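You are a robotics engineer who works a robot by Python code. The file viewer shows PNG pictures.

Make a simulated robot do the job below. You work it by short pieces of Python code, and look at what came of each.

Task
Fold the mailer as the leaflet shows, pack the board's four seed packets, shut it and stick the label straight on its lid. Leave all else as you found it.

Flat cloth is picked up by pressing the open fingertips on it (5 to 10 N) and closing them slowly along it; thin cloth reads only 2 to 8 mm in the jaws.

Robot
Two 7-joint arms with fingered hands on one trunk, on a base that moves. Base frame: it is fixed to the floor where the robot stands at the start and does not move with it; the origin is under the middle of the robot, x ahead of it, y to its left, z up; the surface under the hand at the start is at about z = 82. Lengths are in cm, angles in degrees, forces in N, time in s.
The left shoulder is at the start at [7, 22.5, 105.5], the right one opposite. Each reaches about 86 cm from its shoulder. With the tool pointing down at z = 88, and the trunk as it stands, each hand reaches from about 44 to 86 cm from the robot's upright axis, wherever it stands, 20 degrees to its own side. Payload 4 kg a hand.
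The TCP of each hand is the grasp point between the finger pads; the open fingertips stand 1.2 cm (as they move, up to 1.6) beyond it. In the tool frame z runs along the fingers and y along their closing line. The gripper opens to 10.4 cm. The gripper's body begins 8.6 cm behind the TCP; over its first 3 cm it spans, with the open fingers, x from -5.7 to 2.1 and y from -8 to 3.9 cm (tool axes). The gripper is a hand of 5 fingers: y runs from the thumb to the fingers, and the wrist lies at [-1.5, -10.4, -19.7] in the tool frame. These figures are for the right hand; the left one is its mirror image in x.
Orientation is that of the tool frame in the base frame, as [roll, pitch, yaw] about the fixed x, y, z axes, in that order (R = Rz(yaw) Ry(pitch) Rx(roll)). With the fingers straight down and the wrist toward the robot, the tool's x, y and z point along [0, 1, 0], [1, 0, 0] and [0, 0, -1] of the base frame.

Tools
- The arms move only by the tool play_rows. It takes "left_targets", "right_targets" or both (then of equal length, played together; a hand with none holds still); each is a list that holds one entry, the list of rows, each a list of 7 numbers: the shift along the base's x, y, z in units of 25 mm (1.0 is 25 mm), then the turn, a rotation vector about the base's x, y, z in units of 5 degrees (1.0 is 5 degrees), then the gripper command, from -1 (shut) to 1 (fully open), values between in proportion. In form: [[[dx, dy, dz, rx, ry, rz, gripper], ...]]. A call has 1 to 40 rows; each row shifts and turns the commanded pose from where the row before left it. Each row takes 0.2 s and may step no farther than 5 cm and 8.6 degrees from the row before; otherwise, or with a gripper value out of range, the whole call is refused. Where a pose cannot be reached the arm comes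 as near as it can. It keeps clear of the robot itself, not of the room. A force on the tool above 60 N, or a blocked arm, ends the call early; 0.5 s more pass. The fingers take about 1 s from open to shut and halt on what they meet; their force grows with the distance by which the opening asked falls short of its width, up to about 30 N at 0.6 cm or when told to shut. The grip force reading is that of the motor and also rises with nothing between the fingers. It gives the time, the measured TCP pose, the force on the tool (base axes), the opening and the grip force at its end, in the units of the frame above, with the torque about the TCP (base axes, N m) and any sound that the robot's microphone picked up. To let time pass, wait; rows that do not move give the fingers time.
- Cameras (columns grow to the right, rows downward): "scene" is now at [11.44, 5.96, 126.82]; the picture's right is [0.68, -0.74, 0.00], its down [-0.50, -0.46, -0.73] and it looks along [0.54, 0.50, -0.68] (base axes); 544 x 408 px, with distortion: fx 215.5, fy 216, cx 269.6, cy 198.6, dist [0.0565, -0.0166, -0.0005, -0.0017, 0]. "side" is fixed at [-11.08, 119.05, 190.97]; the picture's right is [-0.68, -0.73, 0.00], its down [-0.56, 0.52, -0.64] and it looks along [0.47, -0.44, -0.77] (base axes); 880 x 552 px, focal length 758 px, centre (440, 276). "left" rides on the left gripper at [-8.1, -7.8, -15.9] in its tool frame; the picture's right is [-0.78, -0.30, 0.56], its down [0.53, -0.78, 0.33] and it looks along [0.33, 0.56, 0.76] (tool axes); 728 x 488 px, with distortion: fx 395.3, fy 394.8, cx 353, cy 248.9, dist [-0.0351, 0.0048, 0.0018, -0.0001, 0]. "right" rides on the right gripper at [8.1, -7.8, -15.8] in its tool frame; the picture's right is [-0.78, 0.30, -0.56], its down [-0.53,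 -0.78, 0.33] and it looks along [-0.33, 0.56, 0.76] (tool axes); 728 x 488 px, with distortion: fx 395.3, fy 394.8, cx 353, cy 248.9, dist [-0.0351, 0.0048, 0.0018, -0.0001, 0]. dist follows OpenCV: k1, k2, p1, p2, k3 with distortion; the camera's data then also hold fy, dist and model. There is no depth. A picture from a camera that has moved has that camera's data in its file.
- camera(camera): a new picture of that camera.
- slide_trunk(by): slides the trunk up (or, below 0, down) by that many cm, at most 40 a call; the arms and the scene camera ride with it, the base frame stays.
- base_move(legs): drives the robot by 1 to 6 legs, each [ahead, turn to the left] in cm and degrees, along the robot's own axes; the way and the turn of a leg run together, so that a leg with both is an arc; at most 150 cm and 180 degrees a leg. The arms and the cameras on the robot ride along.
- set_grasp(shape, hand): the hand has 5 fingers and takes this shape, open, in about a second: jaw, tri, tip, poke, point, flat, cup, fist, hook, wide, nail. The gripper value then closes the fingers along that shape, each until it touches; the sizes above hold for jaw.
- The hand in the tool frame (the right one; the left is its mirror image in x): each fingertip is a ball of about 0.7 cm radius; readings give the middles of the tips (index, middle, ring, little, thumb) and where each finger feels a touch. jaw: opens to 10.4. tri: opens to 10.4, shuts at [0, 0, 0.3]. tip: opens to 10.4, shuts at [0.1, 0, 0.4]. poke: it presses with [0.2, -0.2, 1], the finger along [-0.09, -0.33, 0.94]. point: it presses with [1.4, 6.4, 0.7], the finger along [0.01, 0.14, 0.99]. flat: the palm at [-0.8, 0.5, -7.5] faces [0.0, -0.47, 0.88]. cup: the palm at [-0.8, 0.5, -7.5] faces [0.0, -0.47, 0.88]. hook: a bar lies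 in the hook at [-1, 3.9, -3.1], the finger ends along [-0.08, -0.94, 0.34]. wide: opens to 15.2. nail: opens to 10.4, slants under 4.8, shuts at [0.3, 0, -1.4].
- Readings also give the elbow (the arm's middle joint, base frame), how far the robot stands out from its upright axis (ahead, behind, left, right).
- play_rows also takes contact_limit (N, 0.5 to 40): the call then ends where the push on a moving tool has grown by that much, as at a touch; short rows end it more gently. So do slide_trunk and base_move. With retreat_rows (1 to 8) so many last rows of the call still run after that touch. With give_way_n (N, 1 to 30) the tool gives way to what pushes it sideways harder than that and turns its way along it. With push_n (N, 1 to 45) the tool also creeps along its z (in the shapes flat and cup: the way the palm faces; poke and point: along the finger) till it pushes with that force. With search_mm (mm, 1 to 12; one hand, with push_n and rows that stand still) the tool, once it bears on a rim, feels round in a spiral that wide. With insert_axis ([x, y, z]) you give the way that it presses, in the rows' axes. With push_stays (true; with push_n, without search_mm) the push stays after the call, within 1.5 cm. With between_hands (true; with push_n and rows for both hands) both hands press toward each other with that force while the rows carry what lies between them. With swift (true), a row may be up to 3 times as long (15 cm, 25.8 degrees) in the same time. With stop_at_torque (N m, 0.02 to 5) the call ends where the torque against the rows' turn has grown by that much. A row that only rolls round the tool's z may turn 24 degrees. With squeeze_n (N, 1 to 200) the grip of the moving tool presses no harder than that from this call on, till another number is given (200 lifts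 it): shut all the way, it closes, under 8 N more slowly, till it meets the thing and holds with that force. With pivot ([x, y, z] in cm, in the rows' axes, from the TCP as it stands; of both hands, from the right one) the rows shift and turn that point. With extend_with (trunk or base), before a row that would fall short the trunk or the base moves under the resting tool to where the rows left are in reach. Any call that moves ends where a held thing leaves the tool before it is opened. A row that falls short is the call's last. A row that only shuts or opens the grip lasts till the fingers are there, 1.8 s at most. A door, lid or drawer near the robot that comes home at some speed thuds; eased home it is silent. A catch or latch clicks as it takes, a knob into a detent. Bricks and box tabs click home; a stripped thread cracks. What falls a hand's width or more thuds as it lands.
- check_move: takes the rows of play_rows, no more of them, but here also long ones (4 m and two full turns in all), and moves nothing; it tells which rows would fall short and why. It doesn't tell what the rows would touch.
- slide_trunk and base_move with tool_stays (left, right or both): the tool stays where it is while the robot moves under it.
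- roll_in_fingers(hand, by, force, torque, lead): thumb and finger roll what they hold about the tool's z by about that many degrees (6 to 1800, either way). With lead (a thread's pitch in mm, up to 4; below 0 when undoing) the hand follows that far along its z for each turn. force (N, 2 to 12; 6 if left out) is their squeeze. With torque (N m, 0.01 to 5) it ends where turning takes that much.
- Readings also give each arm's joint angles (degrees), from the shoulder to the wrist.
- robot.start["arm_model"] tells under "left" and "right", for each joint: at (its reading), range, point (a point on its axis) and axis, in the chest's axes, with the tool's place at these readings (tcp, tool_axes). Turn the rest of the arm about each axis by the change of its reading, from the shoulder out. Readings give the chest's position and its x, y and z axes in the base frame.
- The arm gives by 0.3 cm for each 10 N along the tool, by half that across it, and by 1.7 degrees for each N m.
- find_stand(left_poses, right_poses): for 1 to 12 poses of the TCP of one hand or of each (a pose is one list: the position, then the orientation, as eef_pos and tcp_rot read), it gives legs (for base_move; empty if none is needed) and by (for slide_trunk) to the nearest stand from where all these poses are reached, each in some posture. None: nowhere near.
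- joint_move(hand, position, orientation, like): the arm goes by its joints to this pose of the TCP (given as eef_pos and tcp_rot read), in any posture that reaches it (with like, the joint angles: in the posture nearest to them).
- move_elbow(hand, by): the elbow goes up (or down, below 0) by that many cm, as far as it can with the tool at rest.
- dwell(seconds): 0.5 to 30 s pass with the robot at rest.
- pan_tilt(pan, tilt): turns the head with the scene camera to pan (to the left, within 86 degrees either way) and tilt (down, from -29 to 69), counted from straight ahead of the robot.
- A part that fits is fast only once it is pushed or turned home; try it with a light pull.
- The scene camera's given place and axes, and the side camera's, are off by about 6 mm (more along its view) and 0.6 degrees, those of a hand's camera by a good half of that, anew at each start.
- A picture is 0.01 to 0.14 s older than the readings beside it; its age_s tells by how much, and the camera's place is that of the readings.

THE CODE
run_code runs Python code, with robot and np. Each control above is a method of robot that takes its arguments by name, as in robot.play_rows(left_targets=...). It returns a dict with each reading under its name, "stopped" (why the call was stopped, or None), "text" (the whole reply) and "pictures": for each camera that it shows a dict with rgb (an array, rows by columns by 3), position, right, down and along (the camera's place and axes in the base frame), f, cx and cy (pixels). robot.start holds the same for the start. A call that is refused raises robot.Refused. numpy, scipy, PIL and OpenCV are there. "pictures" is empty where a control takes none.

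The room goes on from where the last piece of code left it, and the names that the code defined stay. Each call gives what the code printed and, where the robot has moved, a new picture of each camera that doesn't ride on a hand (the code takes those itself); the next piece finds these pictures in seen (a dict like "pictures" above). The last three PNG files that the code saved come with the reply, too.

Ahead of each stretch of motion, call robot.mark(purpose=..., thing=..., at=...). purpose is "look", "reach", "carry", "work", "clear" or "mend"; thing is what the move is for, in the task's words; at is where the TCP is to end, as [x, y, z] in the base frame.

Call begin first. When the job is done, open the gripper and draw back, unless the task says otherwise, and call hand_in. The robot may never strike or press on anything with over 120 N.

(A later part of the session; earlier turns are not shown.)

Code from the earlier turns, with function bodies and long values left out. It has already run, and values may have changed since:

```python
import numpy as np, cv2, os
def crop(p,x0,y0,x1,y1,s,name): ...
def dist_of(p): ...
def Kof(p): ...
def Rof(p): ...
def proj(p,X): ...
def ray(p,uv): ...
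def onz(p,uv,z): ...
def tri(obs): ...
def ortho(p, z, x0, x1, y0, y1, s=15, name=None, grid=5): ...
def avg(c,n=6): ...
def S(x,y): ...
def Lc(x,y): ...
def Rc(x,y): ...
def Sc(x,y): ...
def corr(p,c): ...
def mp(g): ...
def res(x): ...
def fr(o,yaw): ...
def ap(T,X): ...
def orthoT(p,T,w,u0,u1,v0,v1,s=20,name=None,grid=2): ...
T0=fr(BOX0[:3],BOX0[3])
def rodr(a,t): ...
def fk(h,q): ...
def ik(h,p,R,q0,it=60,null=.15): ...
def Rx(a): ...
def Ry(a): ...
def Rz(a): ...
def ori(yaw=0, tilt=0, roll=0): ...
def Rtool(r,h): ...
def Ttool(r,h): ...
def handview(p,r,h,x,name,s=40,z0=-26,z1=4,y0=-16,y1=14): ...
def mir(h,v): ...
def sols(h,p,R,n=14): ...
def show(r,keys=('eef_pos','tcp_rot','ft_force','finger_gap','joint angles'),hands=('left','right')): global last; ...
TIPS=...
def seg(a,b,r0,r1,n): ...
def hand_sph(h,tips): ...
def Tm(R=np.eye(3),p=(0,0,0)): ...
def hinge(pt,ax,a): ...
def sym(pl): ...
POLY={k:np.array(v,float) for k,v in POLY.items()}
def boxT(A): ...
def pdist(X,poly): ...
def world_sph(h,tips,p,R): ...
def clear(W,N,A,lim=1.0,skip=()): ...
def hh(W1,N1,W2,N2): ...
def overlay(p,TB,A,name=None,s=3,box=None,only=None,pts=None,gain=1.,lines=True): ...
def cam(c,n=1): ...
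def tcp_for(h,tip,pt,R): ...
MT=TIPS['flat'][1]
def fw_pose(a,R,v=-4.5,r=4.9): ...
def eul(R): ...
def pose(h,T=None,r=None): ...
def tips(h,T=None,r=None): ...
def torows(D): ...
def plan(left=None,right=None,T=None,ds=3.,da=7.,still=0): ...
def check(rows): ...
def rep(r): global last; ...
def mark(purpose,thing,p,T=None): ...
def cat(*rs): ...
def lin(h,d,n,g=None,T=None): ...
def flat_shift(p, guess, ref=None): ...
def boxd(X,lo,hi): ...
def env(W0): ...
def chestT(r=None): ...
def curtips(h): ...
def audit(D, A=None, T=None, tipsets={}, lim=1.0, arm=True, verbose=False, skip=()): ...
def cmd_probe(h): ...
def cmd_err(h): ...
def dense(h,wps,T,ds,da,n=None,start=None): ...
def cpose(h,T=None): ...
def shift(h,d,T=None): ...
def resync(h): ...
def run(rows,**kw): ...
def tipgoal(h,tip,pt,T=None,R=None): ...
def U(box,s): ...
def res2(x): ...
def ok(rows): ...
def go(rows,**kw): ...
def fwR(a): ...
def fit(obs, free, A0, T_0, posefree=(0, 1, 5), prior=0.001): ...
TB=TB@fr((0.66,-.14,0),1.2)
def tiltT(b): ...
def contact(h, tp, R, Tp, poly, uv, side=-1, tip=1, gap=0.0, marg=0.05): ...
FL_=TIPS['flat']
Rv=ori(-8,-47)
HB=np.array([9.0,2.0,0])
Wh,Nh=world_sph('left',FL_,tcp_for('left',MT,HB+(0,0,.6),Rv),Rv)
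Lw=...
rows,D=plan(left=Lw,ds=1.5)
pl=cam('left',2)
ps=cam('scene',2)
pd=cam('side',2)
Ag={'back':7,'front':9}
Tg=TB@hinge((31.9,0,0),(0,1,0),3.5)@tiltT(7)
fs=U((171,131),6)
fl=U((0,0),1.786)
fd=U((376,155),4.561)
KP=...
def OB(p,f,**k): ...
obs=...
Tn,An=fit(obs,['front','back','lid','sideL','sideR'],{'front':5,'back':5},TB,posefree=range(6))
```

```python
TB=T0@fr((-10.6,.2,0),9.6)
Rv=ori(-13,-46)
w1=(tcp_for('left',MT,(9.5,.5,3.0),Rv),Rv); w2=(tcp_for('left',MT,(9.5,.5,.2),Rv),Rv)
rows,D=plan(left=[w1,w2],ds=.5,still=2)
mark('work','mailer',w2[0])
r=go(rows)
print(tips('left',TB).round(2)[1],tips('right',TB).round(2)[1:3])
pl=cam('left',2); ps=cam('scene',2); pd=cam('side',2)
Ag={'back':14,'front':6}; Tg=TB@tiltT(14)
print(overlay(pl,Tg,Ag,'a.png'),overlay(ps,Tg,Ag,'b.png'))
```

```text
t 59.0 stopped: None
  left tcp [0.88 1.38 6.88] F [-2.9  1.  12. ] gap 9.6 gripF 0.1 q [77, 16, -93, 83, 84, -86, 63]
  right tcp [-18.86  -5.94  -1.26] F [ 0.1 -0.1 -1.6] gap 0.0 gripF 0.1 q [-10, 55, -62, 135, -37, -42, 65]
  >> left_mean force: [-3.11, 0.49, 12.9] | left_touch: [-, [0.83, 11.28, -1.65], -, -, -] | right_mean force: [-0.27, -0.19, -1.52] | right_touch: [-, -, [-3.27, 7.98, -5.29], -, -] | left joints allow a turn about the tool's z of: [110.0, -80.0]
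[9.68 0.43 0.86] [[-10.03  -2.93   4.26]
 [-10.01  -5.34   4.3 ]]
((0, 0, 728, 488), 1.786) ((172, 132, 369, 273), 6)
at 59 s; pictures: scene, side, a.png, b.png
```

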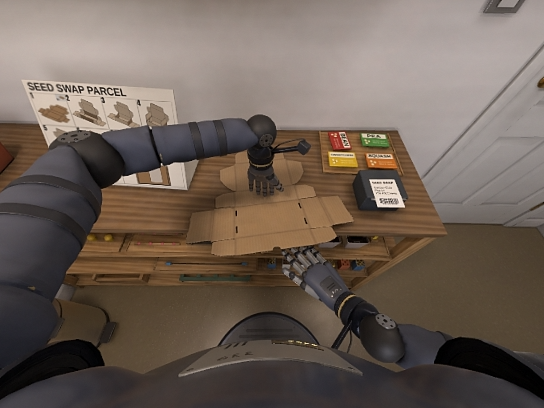

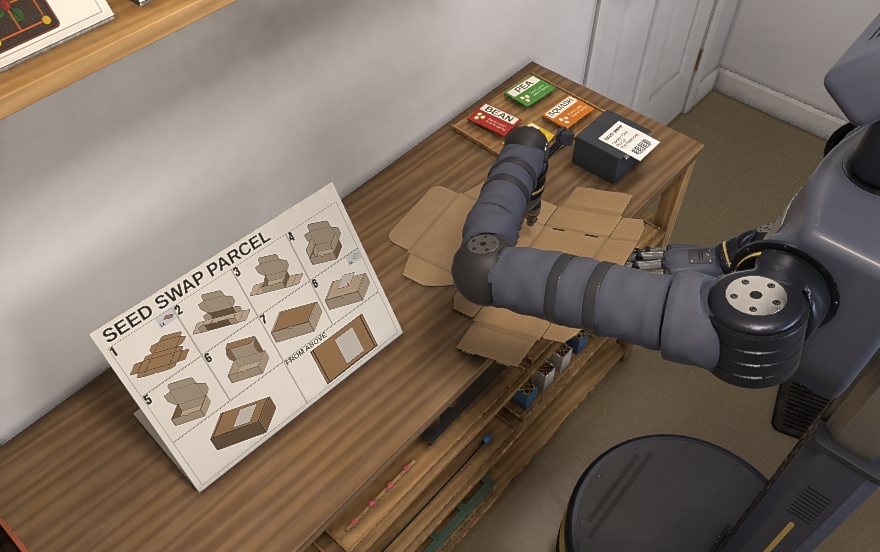

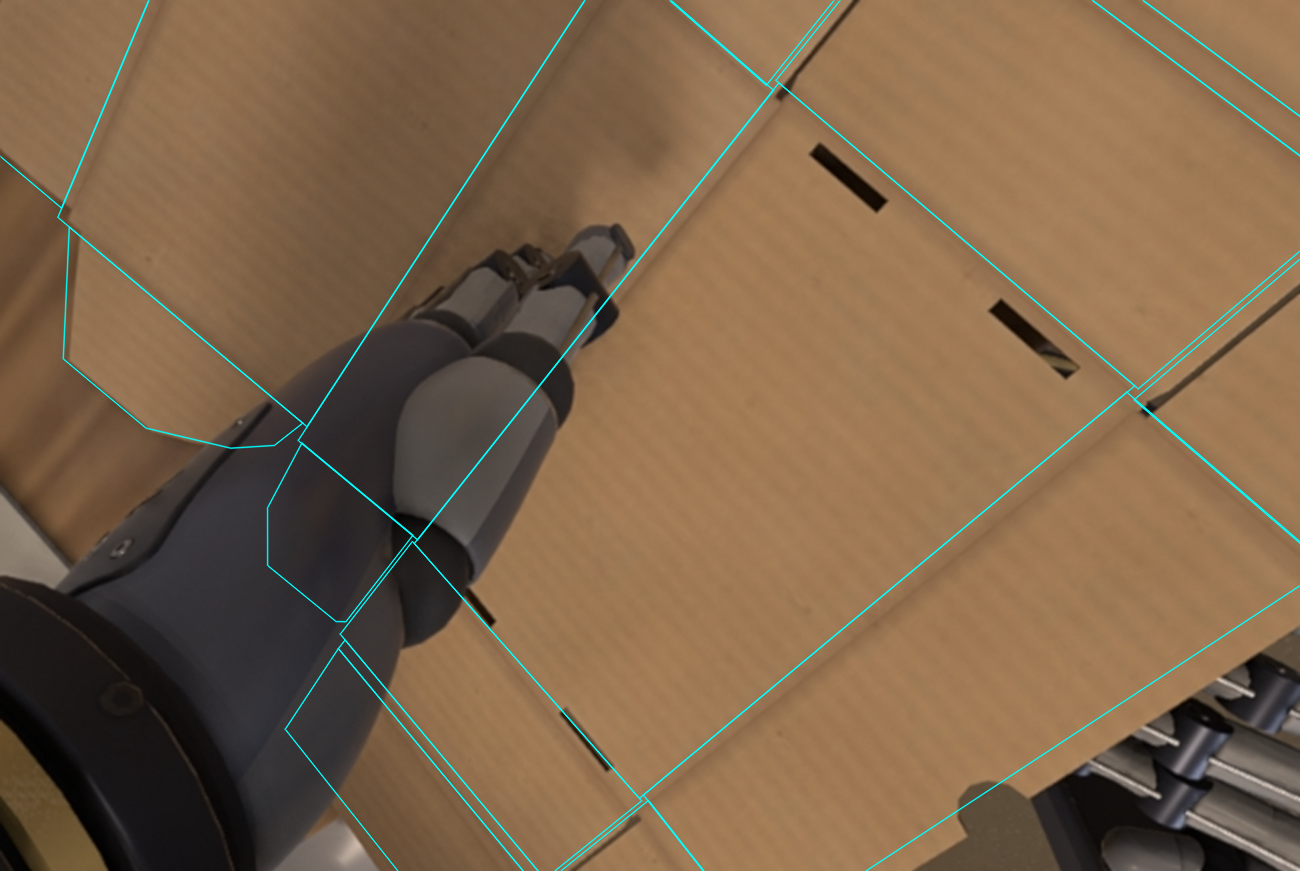

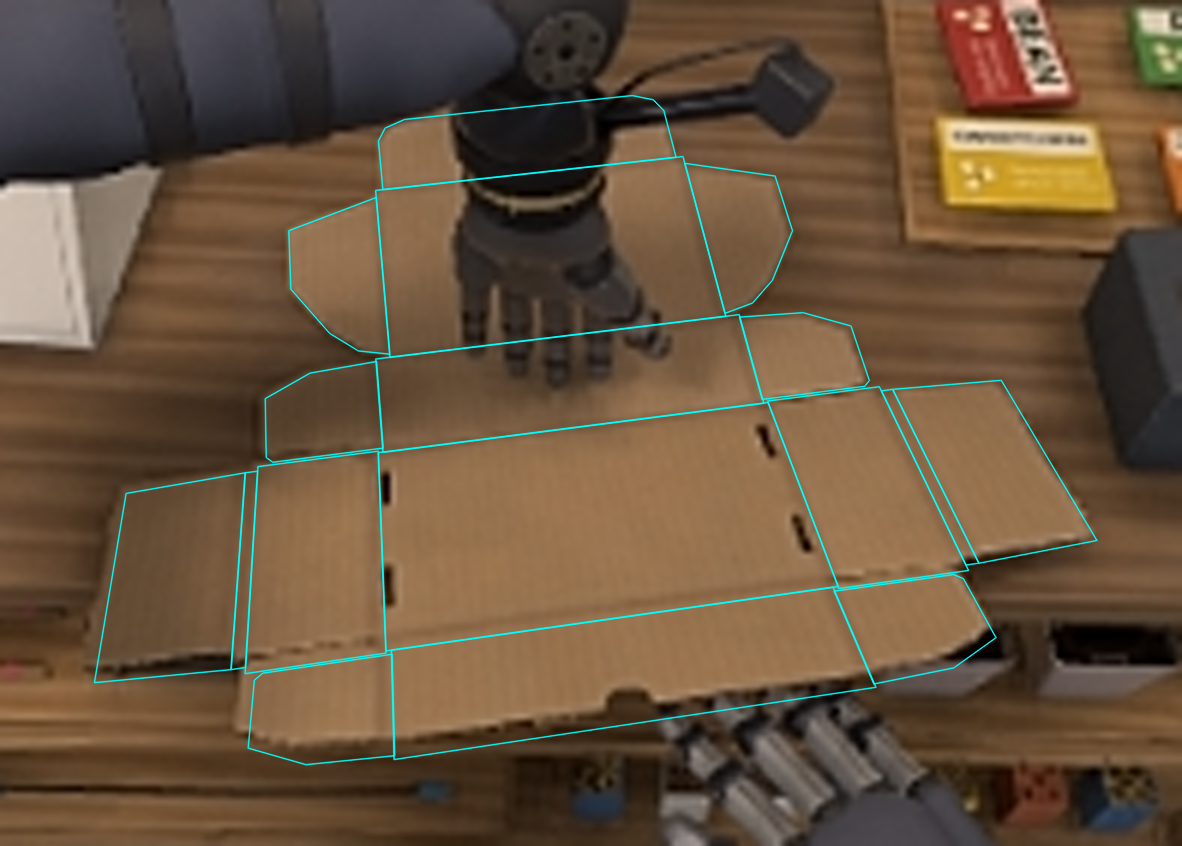

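```python
fs=U((172,132),6); fl=U((0,0),1.786)
obs=OB(ps,fs,innerLF=(84,670),innerRF=(1097,535),slotLB=(385,487),slotLF=(389,585),slotRB=(765,441),slotRF=(802,533),dustL=(289,231),dustR=(776,176),earFL=(234,730),earFR=(990,622))+\
OB(pl,fl,slotRB=(848,177),slotRF=(1034,338),cRB=(778,99),cRF=(1143,414),slotLF=(584,739),cLF=(641,818),notchR=(1040,838),notchL=(965,838),dustL=(72,366),lidL=(68,221))
obs=obs[:-4]+obs[-2:]
Tn,An=fit(obs,['front','back'],{'front':6,'back':14},TB@tiltT(14),posefree=range(6))
Tb=Tn@boxT(An)['back']; M=np.linalg.inv(TB)@Tb; print(M.round(3))
yw=np.degrees(np.arctan2(M[1,0],M[0,0])); hp=ap(M,(6.68,0,0)); print(yw,hp)
TB=TB@fr((hp[0]-6.68*np.cos(np.radians(yw)),hp[1]-6.68*np.sin(np.radians(yw)),0),yw)
R=cpose('right')[1]
def basearc(b,fa=8,gap=0,uv=(-10.6,-3.2)):
    T=tiltT(b); return (contact('right',FL_,R,T@boxT({'front':fa})['front'],POLY['front'],uv,gap=gap),R)
for b in(16,30,50,70): print(b,ap(Tm(R,basearc(b)[0]),MT).round(1))
print(tips('right',TB)[1].round(1),tips('left',TB)[1].round(1))
Wh,Nh=world_sph('left',curtips('left'),*pose('left',TB))
for b in(66,70,74): print(b,clear(np.c_[ap(np.linalg.inv(tiltT(b)),Wh[:,:3]),Wh[:,3]],Nh,{'back':b,'front':8},2.5))
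Rw=[basearc(b) for b in range(22,71,6)]
rows,D=plan(right=Rw,ds=1.1,still=3); audit(D,None,lim=1.5); print(ok(rows))
```

```text
pose [-0.33  0.17  0.45  0.02  2.95 -0.45] {'front': 11.2, 'back': 16.1} res [0.7 0.4 1.  1.  0.9 0.6 0.9 1.3 0.6 0.8 0.4 0.6 0.7 0.4 1.2 1.7 1.3 0.9]
[[ 1.     0.008  0.014 -0.285]
 [-0.008  1.     0.002  0.17 ]
 [-0.014 -0.002  1.     0.277]
 [ 0.     0.     0.     1.   ]]
-0.43643406808438157 [6.39400697 0.11933765 0.18161401]
16 [-10.2  -3.2   4.1]
30 [-8.5 -3.2  8.2]
50 [-4.7 -3.2 12.9]
70 [ 0.5 -3.2 16.1]
[-9.7 -3.2  4.3] [10.   0.3  0.9]
66 {'base': (1.91, 'thumb'), 'front': (2.13, 'thumb'), 'back': (0.2, 'middle'), 'lid': (2.46, 'middle')}
70 {'base': (1.08, 'thumb'), 'front': (1.22, 'thumb'), 'back': (0.21, 'middle'), 'lid': (2.46, 'middle')}
74 {'base': (0.24, 'thumb'), 'front': (0.31, 'thumb'), 'back': (0.21, 'middle'), 'lid': (2.47, 'middle')}
rows 16 {'right reach': (-13.83, '[6.0, 55.0, -58.0, 143.0, -9.0, -55.0, 50.0]', 11), 'hands': (1.4, "('thumb', 'middle')", 16)}
CHECK right hand would fall short: row 6, 7, 8, 9, 10, 12 (row 6: joint 4 at its end (1 is at the shoulder); short by 0.4 cm and 0.0 degrees; the last pose is in reach with the trunk moved by 5.0 cm; with extend_with the robot looks for a place from which the rows are in reach)
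False
at 59 s; pictures: scene, side
```

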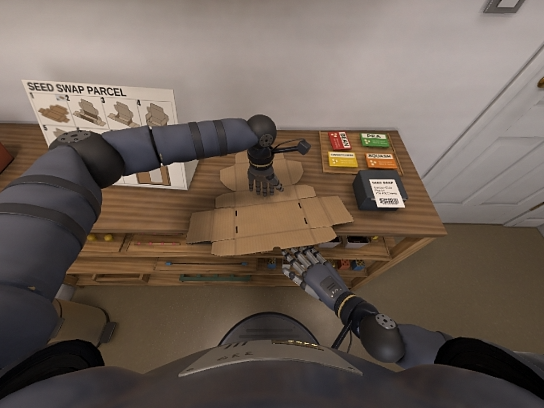

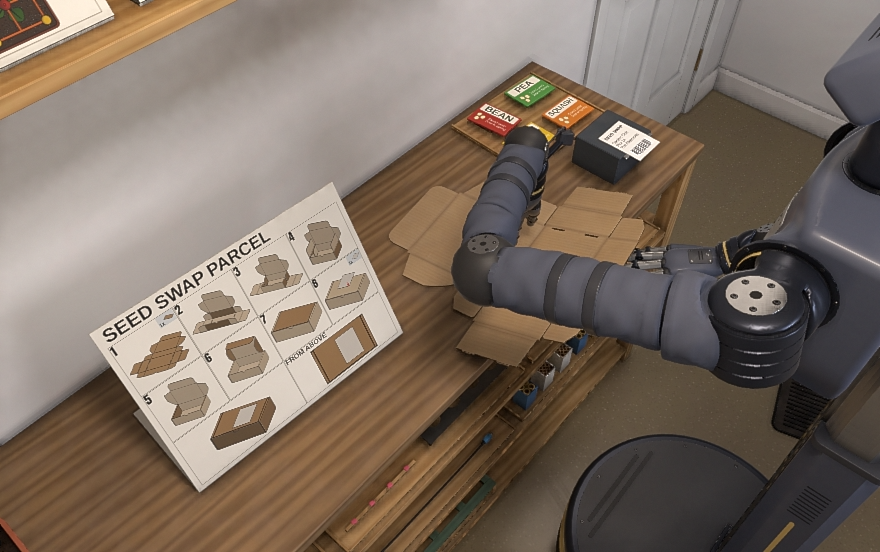

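```python
Rr0=cpose('right')[1]
def Rb(b): 
    t=np.interp(b,[16,40,70],[0,13,15]); return Rr0@Rx(t*sgn)
sgn=1
if (Rb(70)@np.array([0,0,1.]))[2]<(Rr0@np.array([0,0,1.]))[2]: sgn=-1
def basearc(b,fa=12,gap=0,uv=(-10.6,-3.2)):
    T=tiltT(b); R=Rb(b); return (contact('right',FL_,R,T@boxT({'front':fa})['front'],POLY['front'],uv,gap=gap),R)
Rw=[basearc(b) for b in np.linspace(22,69,9)]
rows,D=plan(right=Rw,ds=1.1,still=3); audit(D,None,lim=1.5)
mark('work','mailer',Rw[-1][0])
r=go(rows)
pl=cam('left',2); ps=cam('scene',2); pd=cam('side',2)
Ag={'back':69,'front':12}; Tg=TB@tiltT(69)
print(overlay(pl,Tg,Ag,'a.png'),overlay(ps,Tg,Ag,'b.png'),overlay(pd,Tg,Ag,'c.png'))
```

```text
rows 15 {'hands': (1.4, "('thumb', 'middle')", 15)}
t 63.8 stopped: None
  left tcp [1.32 1.18 6.72] F [ 2.3 -1.   8.8] gap 9.6 gripF 0.0 q [76, 16, -93, 82, 84, -85, 62]
  right tcp [-6.8  -5.59  8.38] F [-1.7  0.  -1. ] gap 0.0 gripF 0.0 q [7, 53, -58, 136, -28, -38, 65]
  >> left_mean force: [1.42, 0.14, 8.55] | left_touch: [-, [0.89, 11.47, -2.05], -, -, -] | right_mean force: [-1.07, -0.25, -0.47] | right_touch: [-, [-1.53, 11.5, -2.06], -, -, -] | right joints allow a turn about the tool's z of: [100.0, -90.0]
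((0, 0, 728, 488), 1.786) ((162, 133, 369, 227), 6) ((371, 134, 618, 361), 4.846)
at 64 s; pictures: scene, side, a.png, b.png, c.png
```

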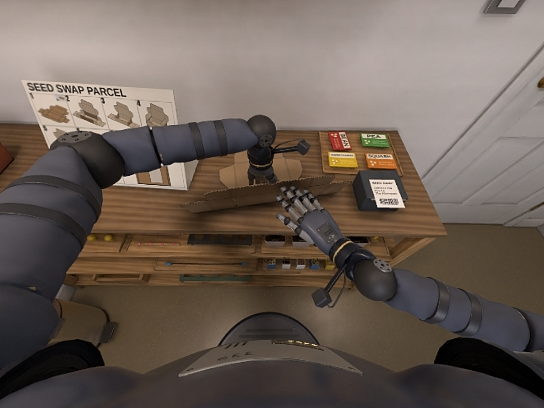

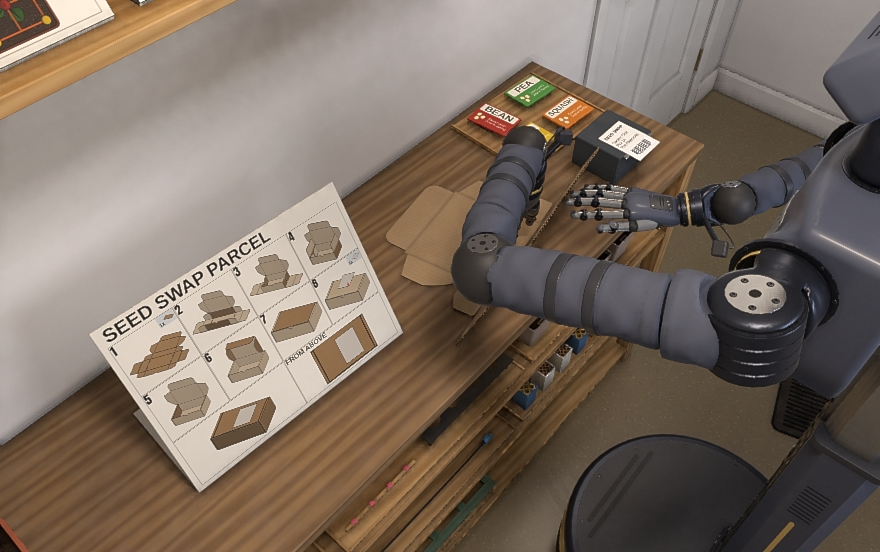

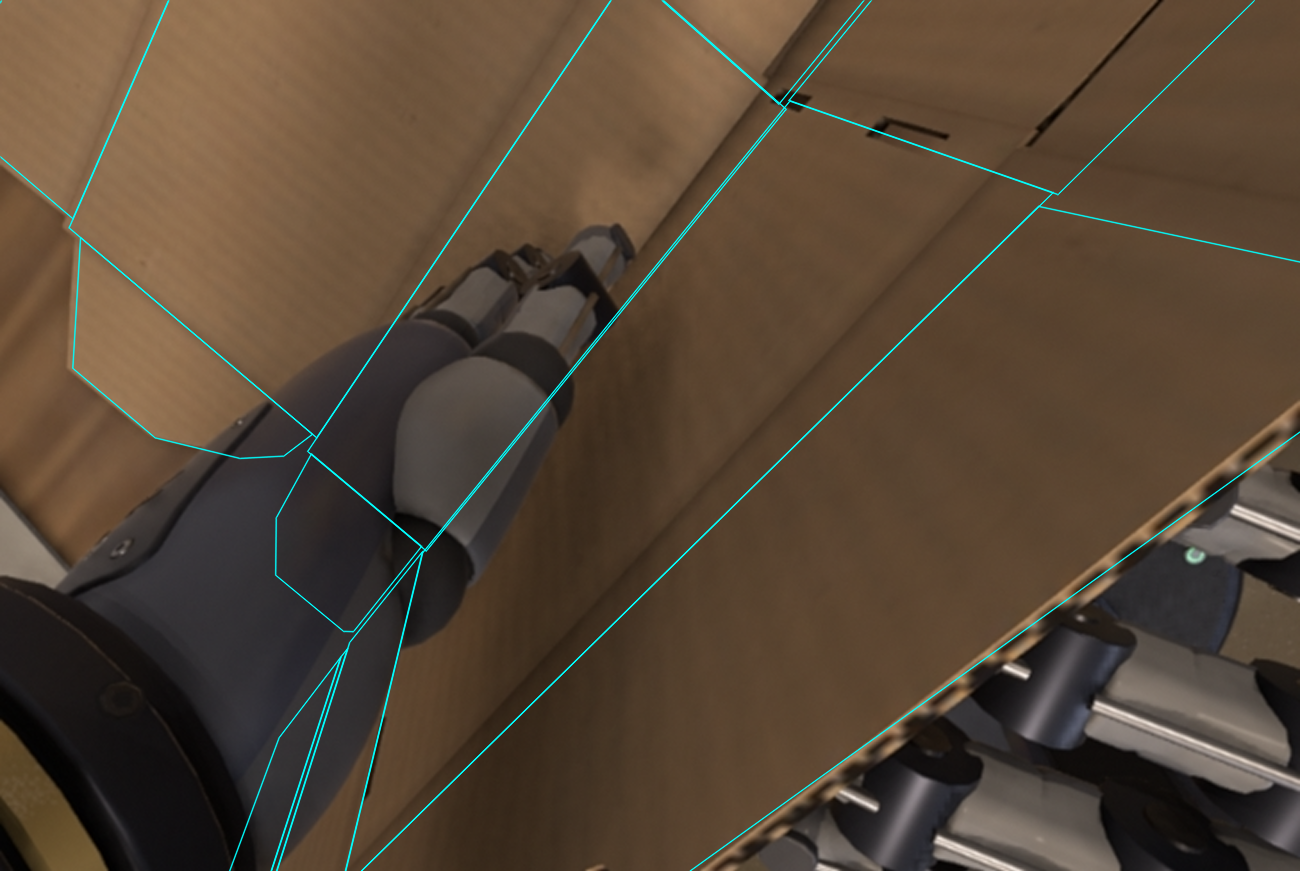

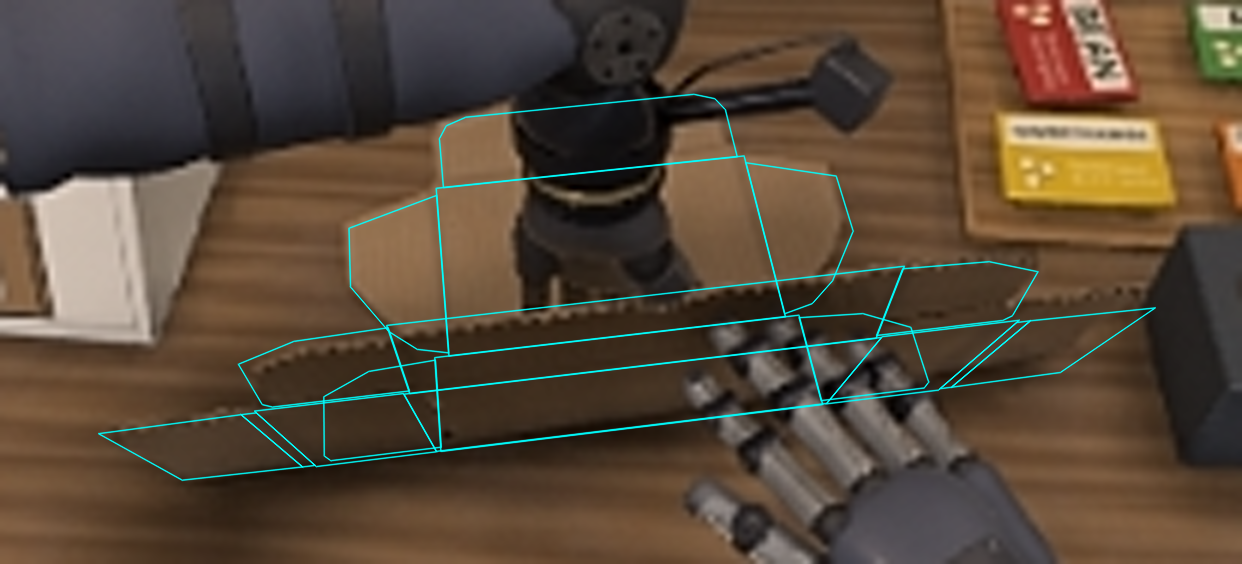

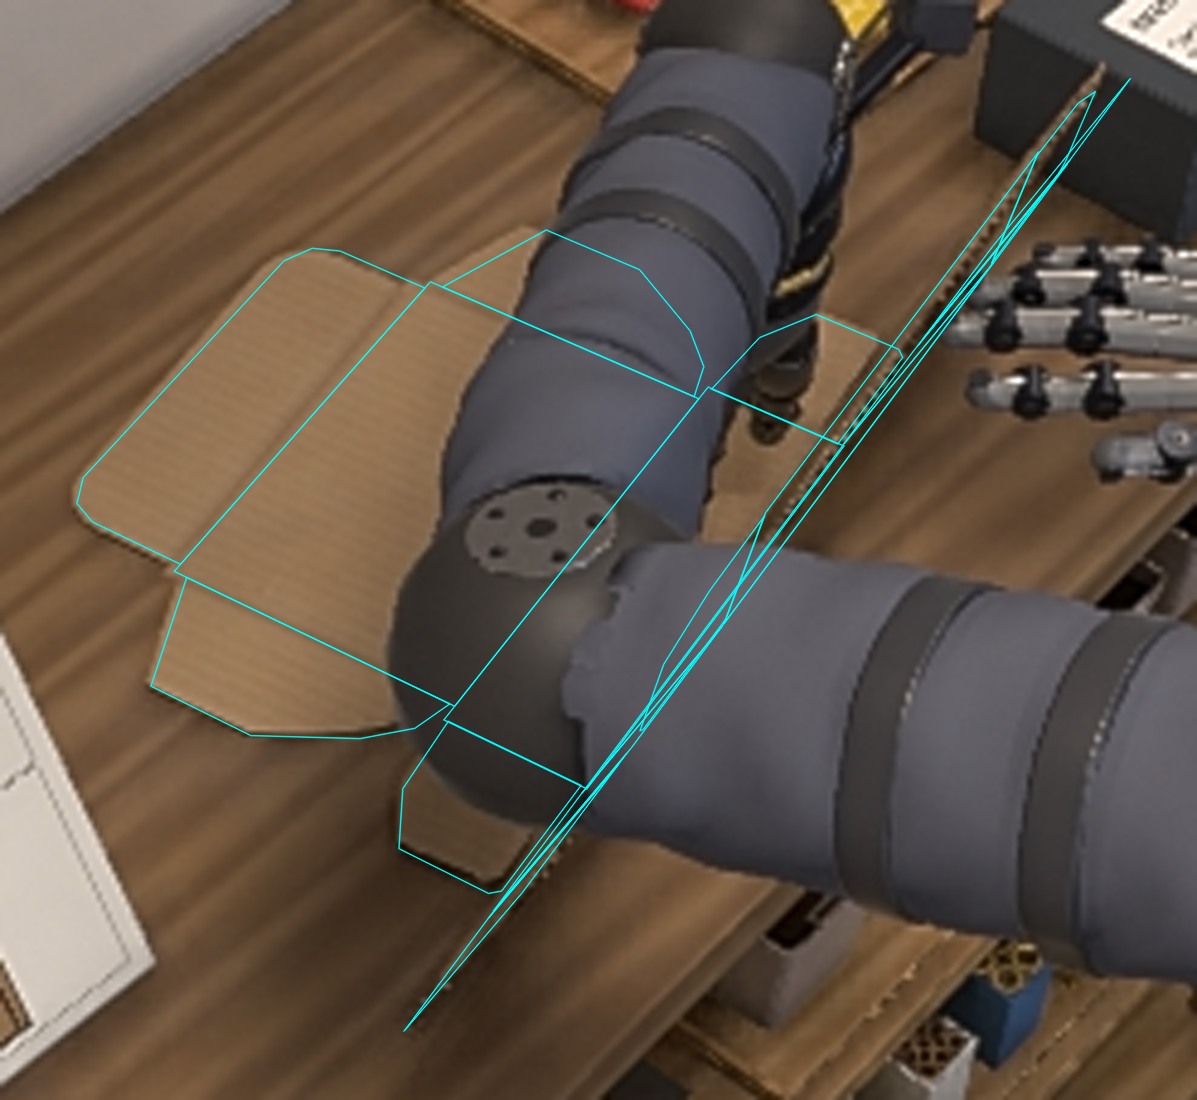

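```python
fs=U((162,133),6); fl=U((0,0),1.786); fd=U((371,134),4.846)
obs=OB(ps,fs,dustL=(348,228),dustR=(828,166),innerLF=(100,437))+OB(pl,fl,cRB=(765,76),cRF=(1028,146),dustL=(66,366),lidL=(62,225),slotRF=(907,130))+OB(pd,fd,dustL=(149,684),dustR=(529,225),lidL=(172,568),earBL=(397,850))
Tn,An=fit(obs,['front','back'],{'front':6,'back':70},TB@tiltT(70),posefree=range(6))
def reflat(Tn,An):
    M=np.linalg.inv(TB)@Tn@boxT(An)['back']; yw=np.degrees(np.arctan2(M[1,0],M[0,0])); hp=ap(M,(6.68,0,0)); print(round(yw,2),hp.round(2))
    return TB@fr((hp[0]-6.68*np.cos(np.radians(yw)),hp[1]-6.68*np.sin(np.radians(yw)),0),yw)
TB=reflat(Tn,An)
Rw=[basearc(b,fa=4) for b in np.linspace(64,40,5)]
rows,D=plan(right=Rw,ds=1.5)
mark('work','mailer',Rw[-1][0])
r=go(rows)
pl=cam('left',2); ps=cam('scene',2); pd=cam('side',2)
Ag={'back':50,'front':3}; Tg=TB@tiltT(50)
print(overlay(pl,Tg,Ag,'a.png'),overlay(ps,Tg,Ag,'b.png'),overlay(pd,Tg,Ag,'c.png'))
```

```text
pose [ 0.41 -0.44  0.38 -1.31 -2.38  0.77] {'front': 6.0, 'back': 68.0} res [0.3 0.4 2.6 0.4 0.9 2.3 1.3 3.  0.2 0.6 1.8 1.9]
1.5 [ 7.51 -0.35 -0.21]
t 65.5 stopped: None
  left tcp [0.53 1.68 6.76] F [ 3.1 -1.2  8.9] gap 9.6 gripF 0.0 q [76, 16, -93, 82, 84, -85, 62]
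  right tcp [-14.35  -5.83   3.16] F [-1.2  0.   0.7] gap 0.0 gripF 0.1 q [-10, 56, -55, 134, -49, -31, 77]
  >> left_touch: [-, [0.96, 11.3, -1.7], -, -, -] | right_touch: [-, [-1.48, 11.37, -1.84], -, -, -] | right joints allow a turn about the tool's z of: [90.0, -90.0]
((0, 0, 728, 488), 1.786) ((166, 131, 371, 234), 6) ((368, 145, 633, 359), 4.906)
at 66 s; pictures: scene, side, a.png, b.png, c.png
```

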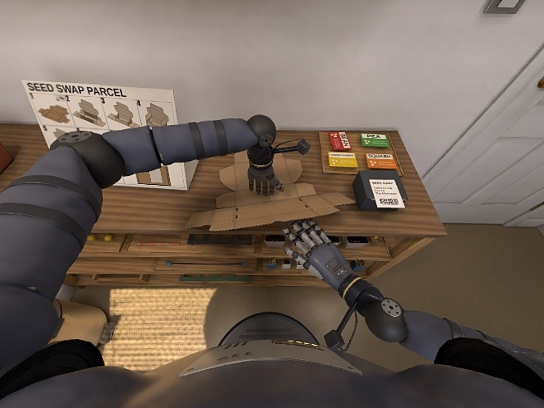

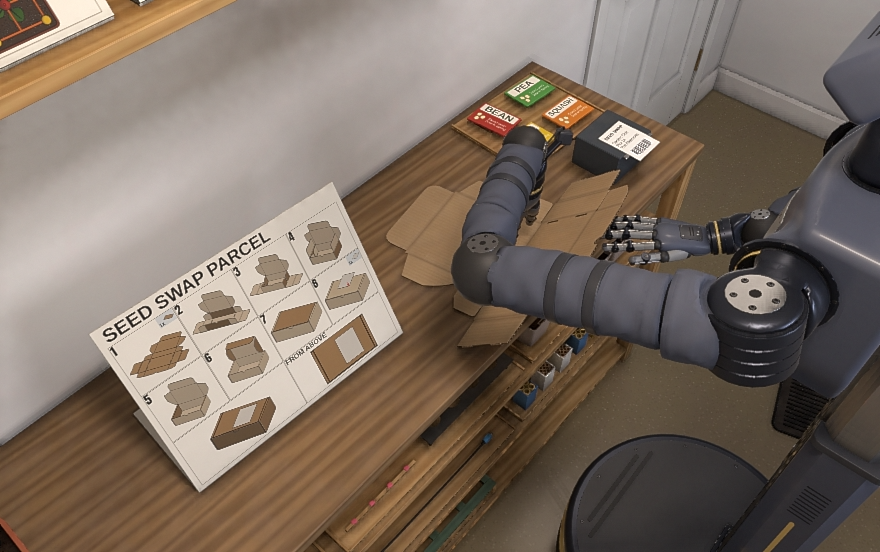

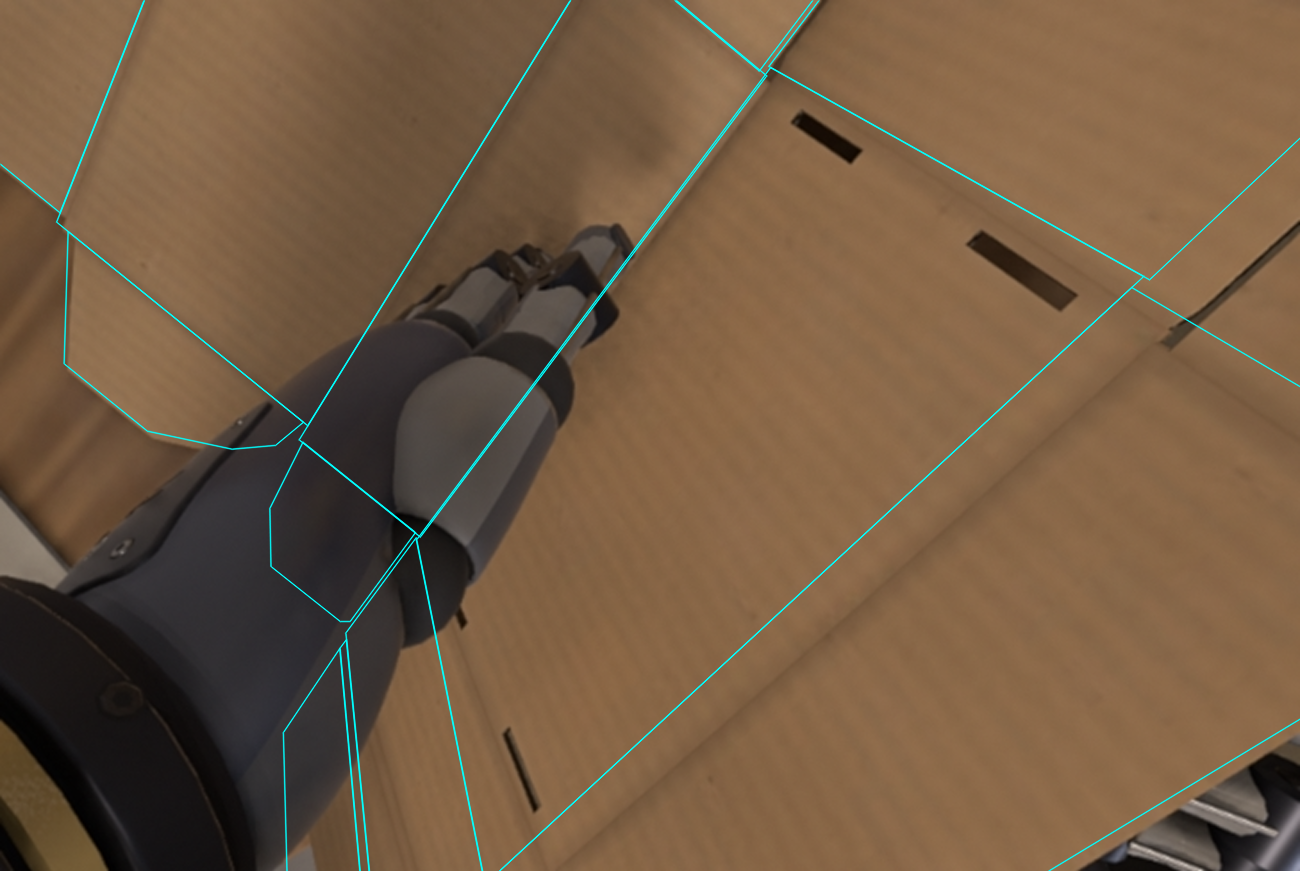

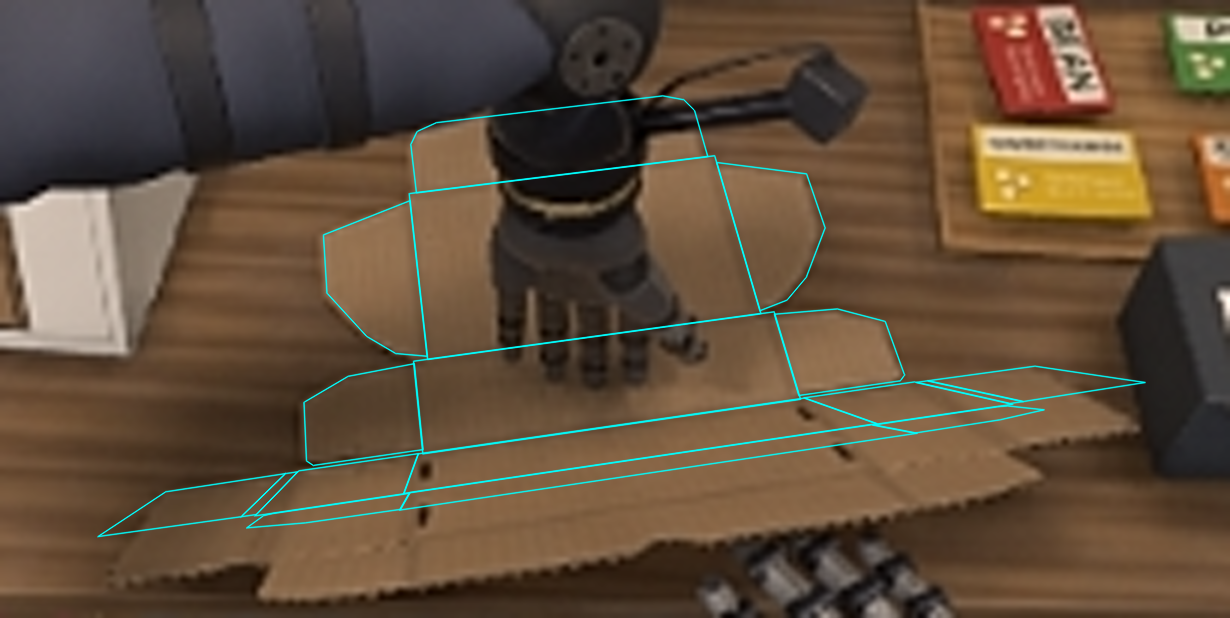

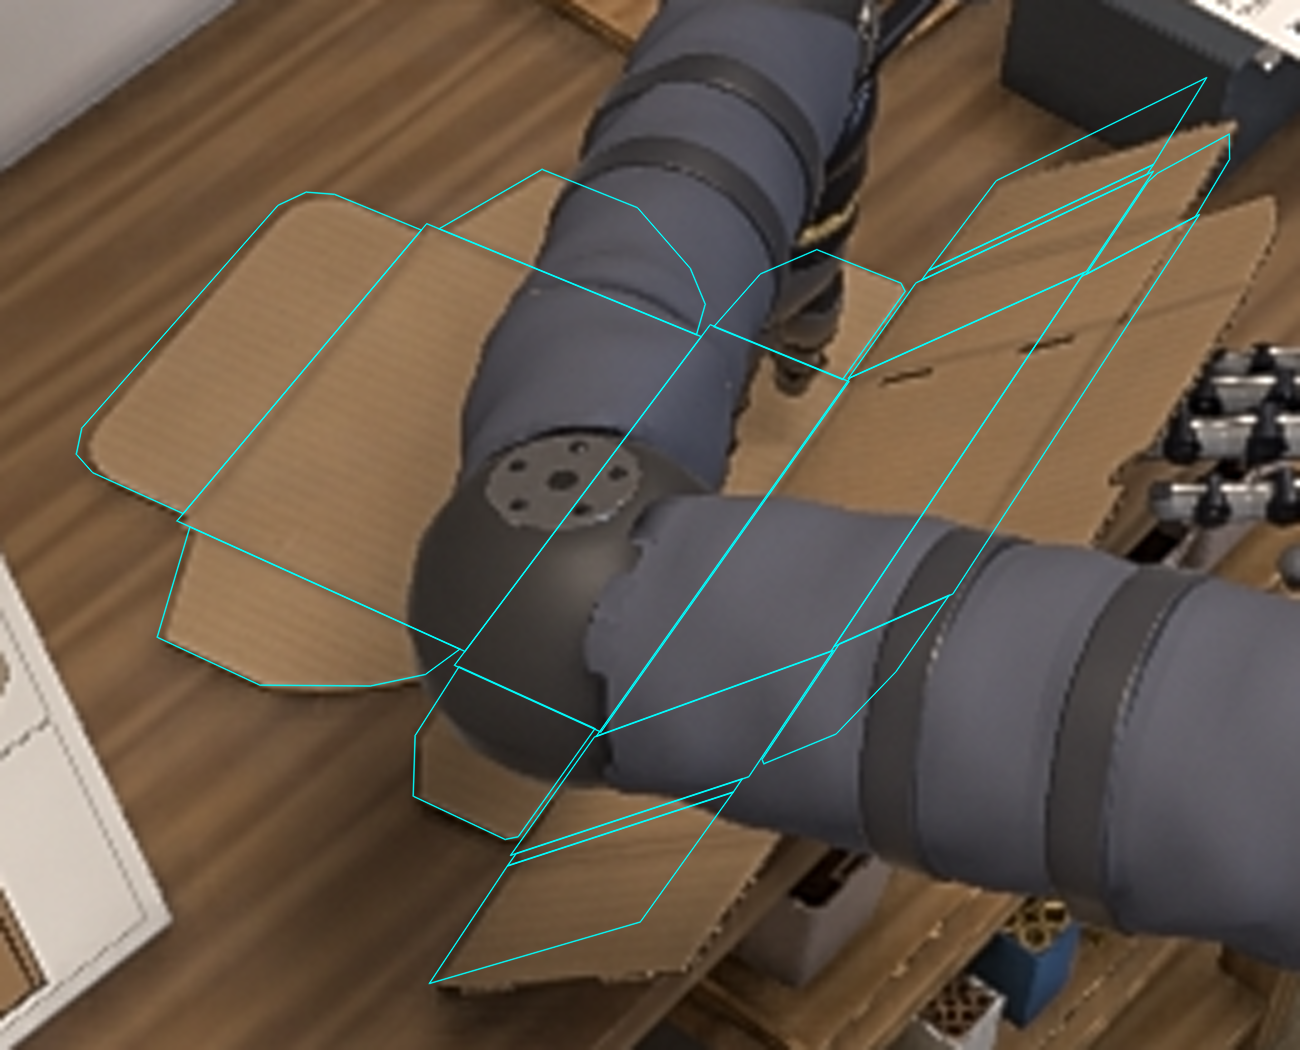

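```python
Rw=[basearc(b,fa=3) for b in np.linspace(34,12,5)]
rows,D=plan(right=Rw,ds=1.5)
mark('work','mailer',Rw[-1][0])
r=go(rows)
pl=cam('left',2); ps=cam('scene',2); pd=cam('side',2); pr_=cam('right',2)
Ag={'back':30,'front':3}; Tg=TB@tiltT(30)
print(overlay(pl,Tg,Ag,'a.png'),overlay(ps,Tg,Ag,'b.png'),overlay(pd,Tg,Ag,'c.png'))
```

```text
t 67.2 stopped: None
  left tcp [0.49 1.7  6.73] F [ 1.4 -0.1  8. ] gap 9.6 gripF 0.0 q [76, 16, -93, 82, 85, -85, 62]
  right tcp [-19.25  -6.18  -3.17] F [-0.3 -0.1  0.3] gap 0.0 gripF 0.0 q [-10, 56, -61, 131, -39, -36, 68]
  >> left_touch: [-, [0.99, 10.96, -1.36], -, -, -] | right joints allow a turn about the tool's z of: [120.0, -90.0]
((0, 0, 728, 488), 1.786) ((170, 131, 371, 258), 6) ((368, 163, 650, 366), 4.61)
at 67 s; pictures: scene, side, a.png, b.png, c.png
```

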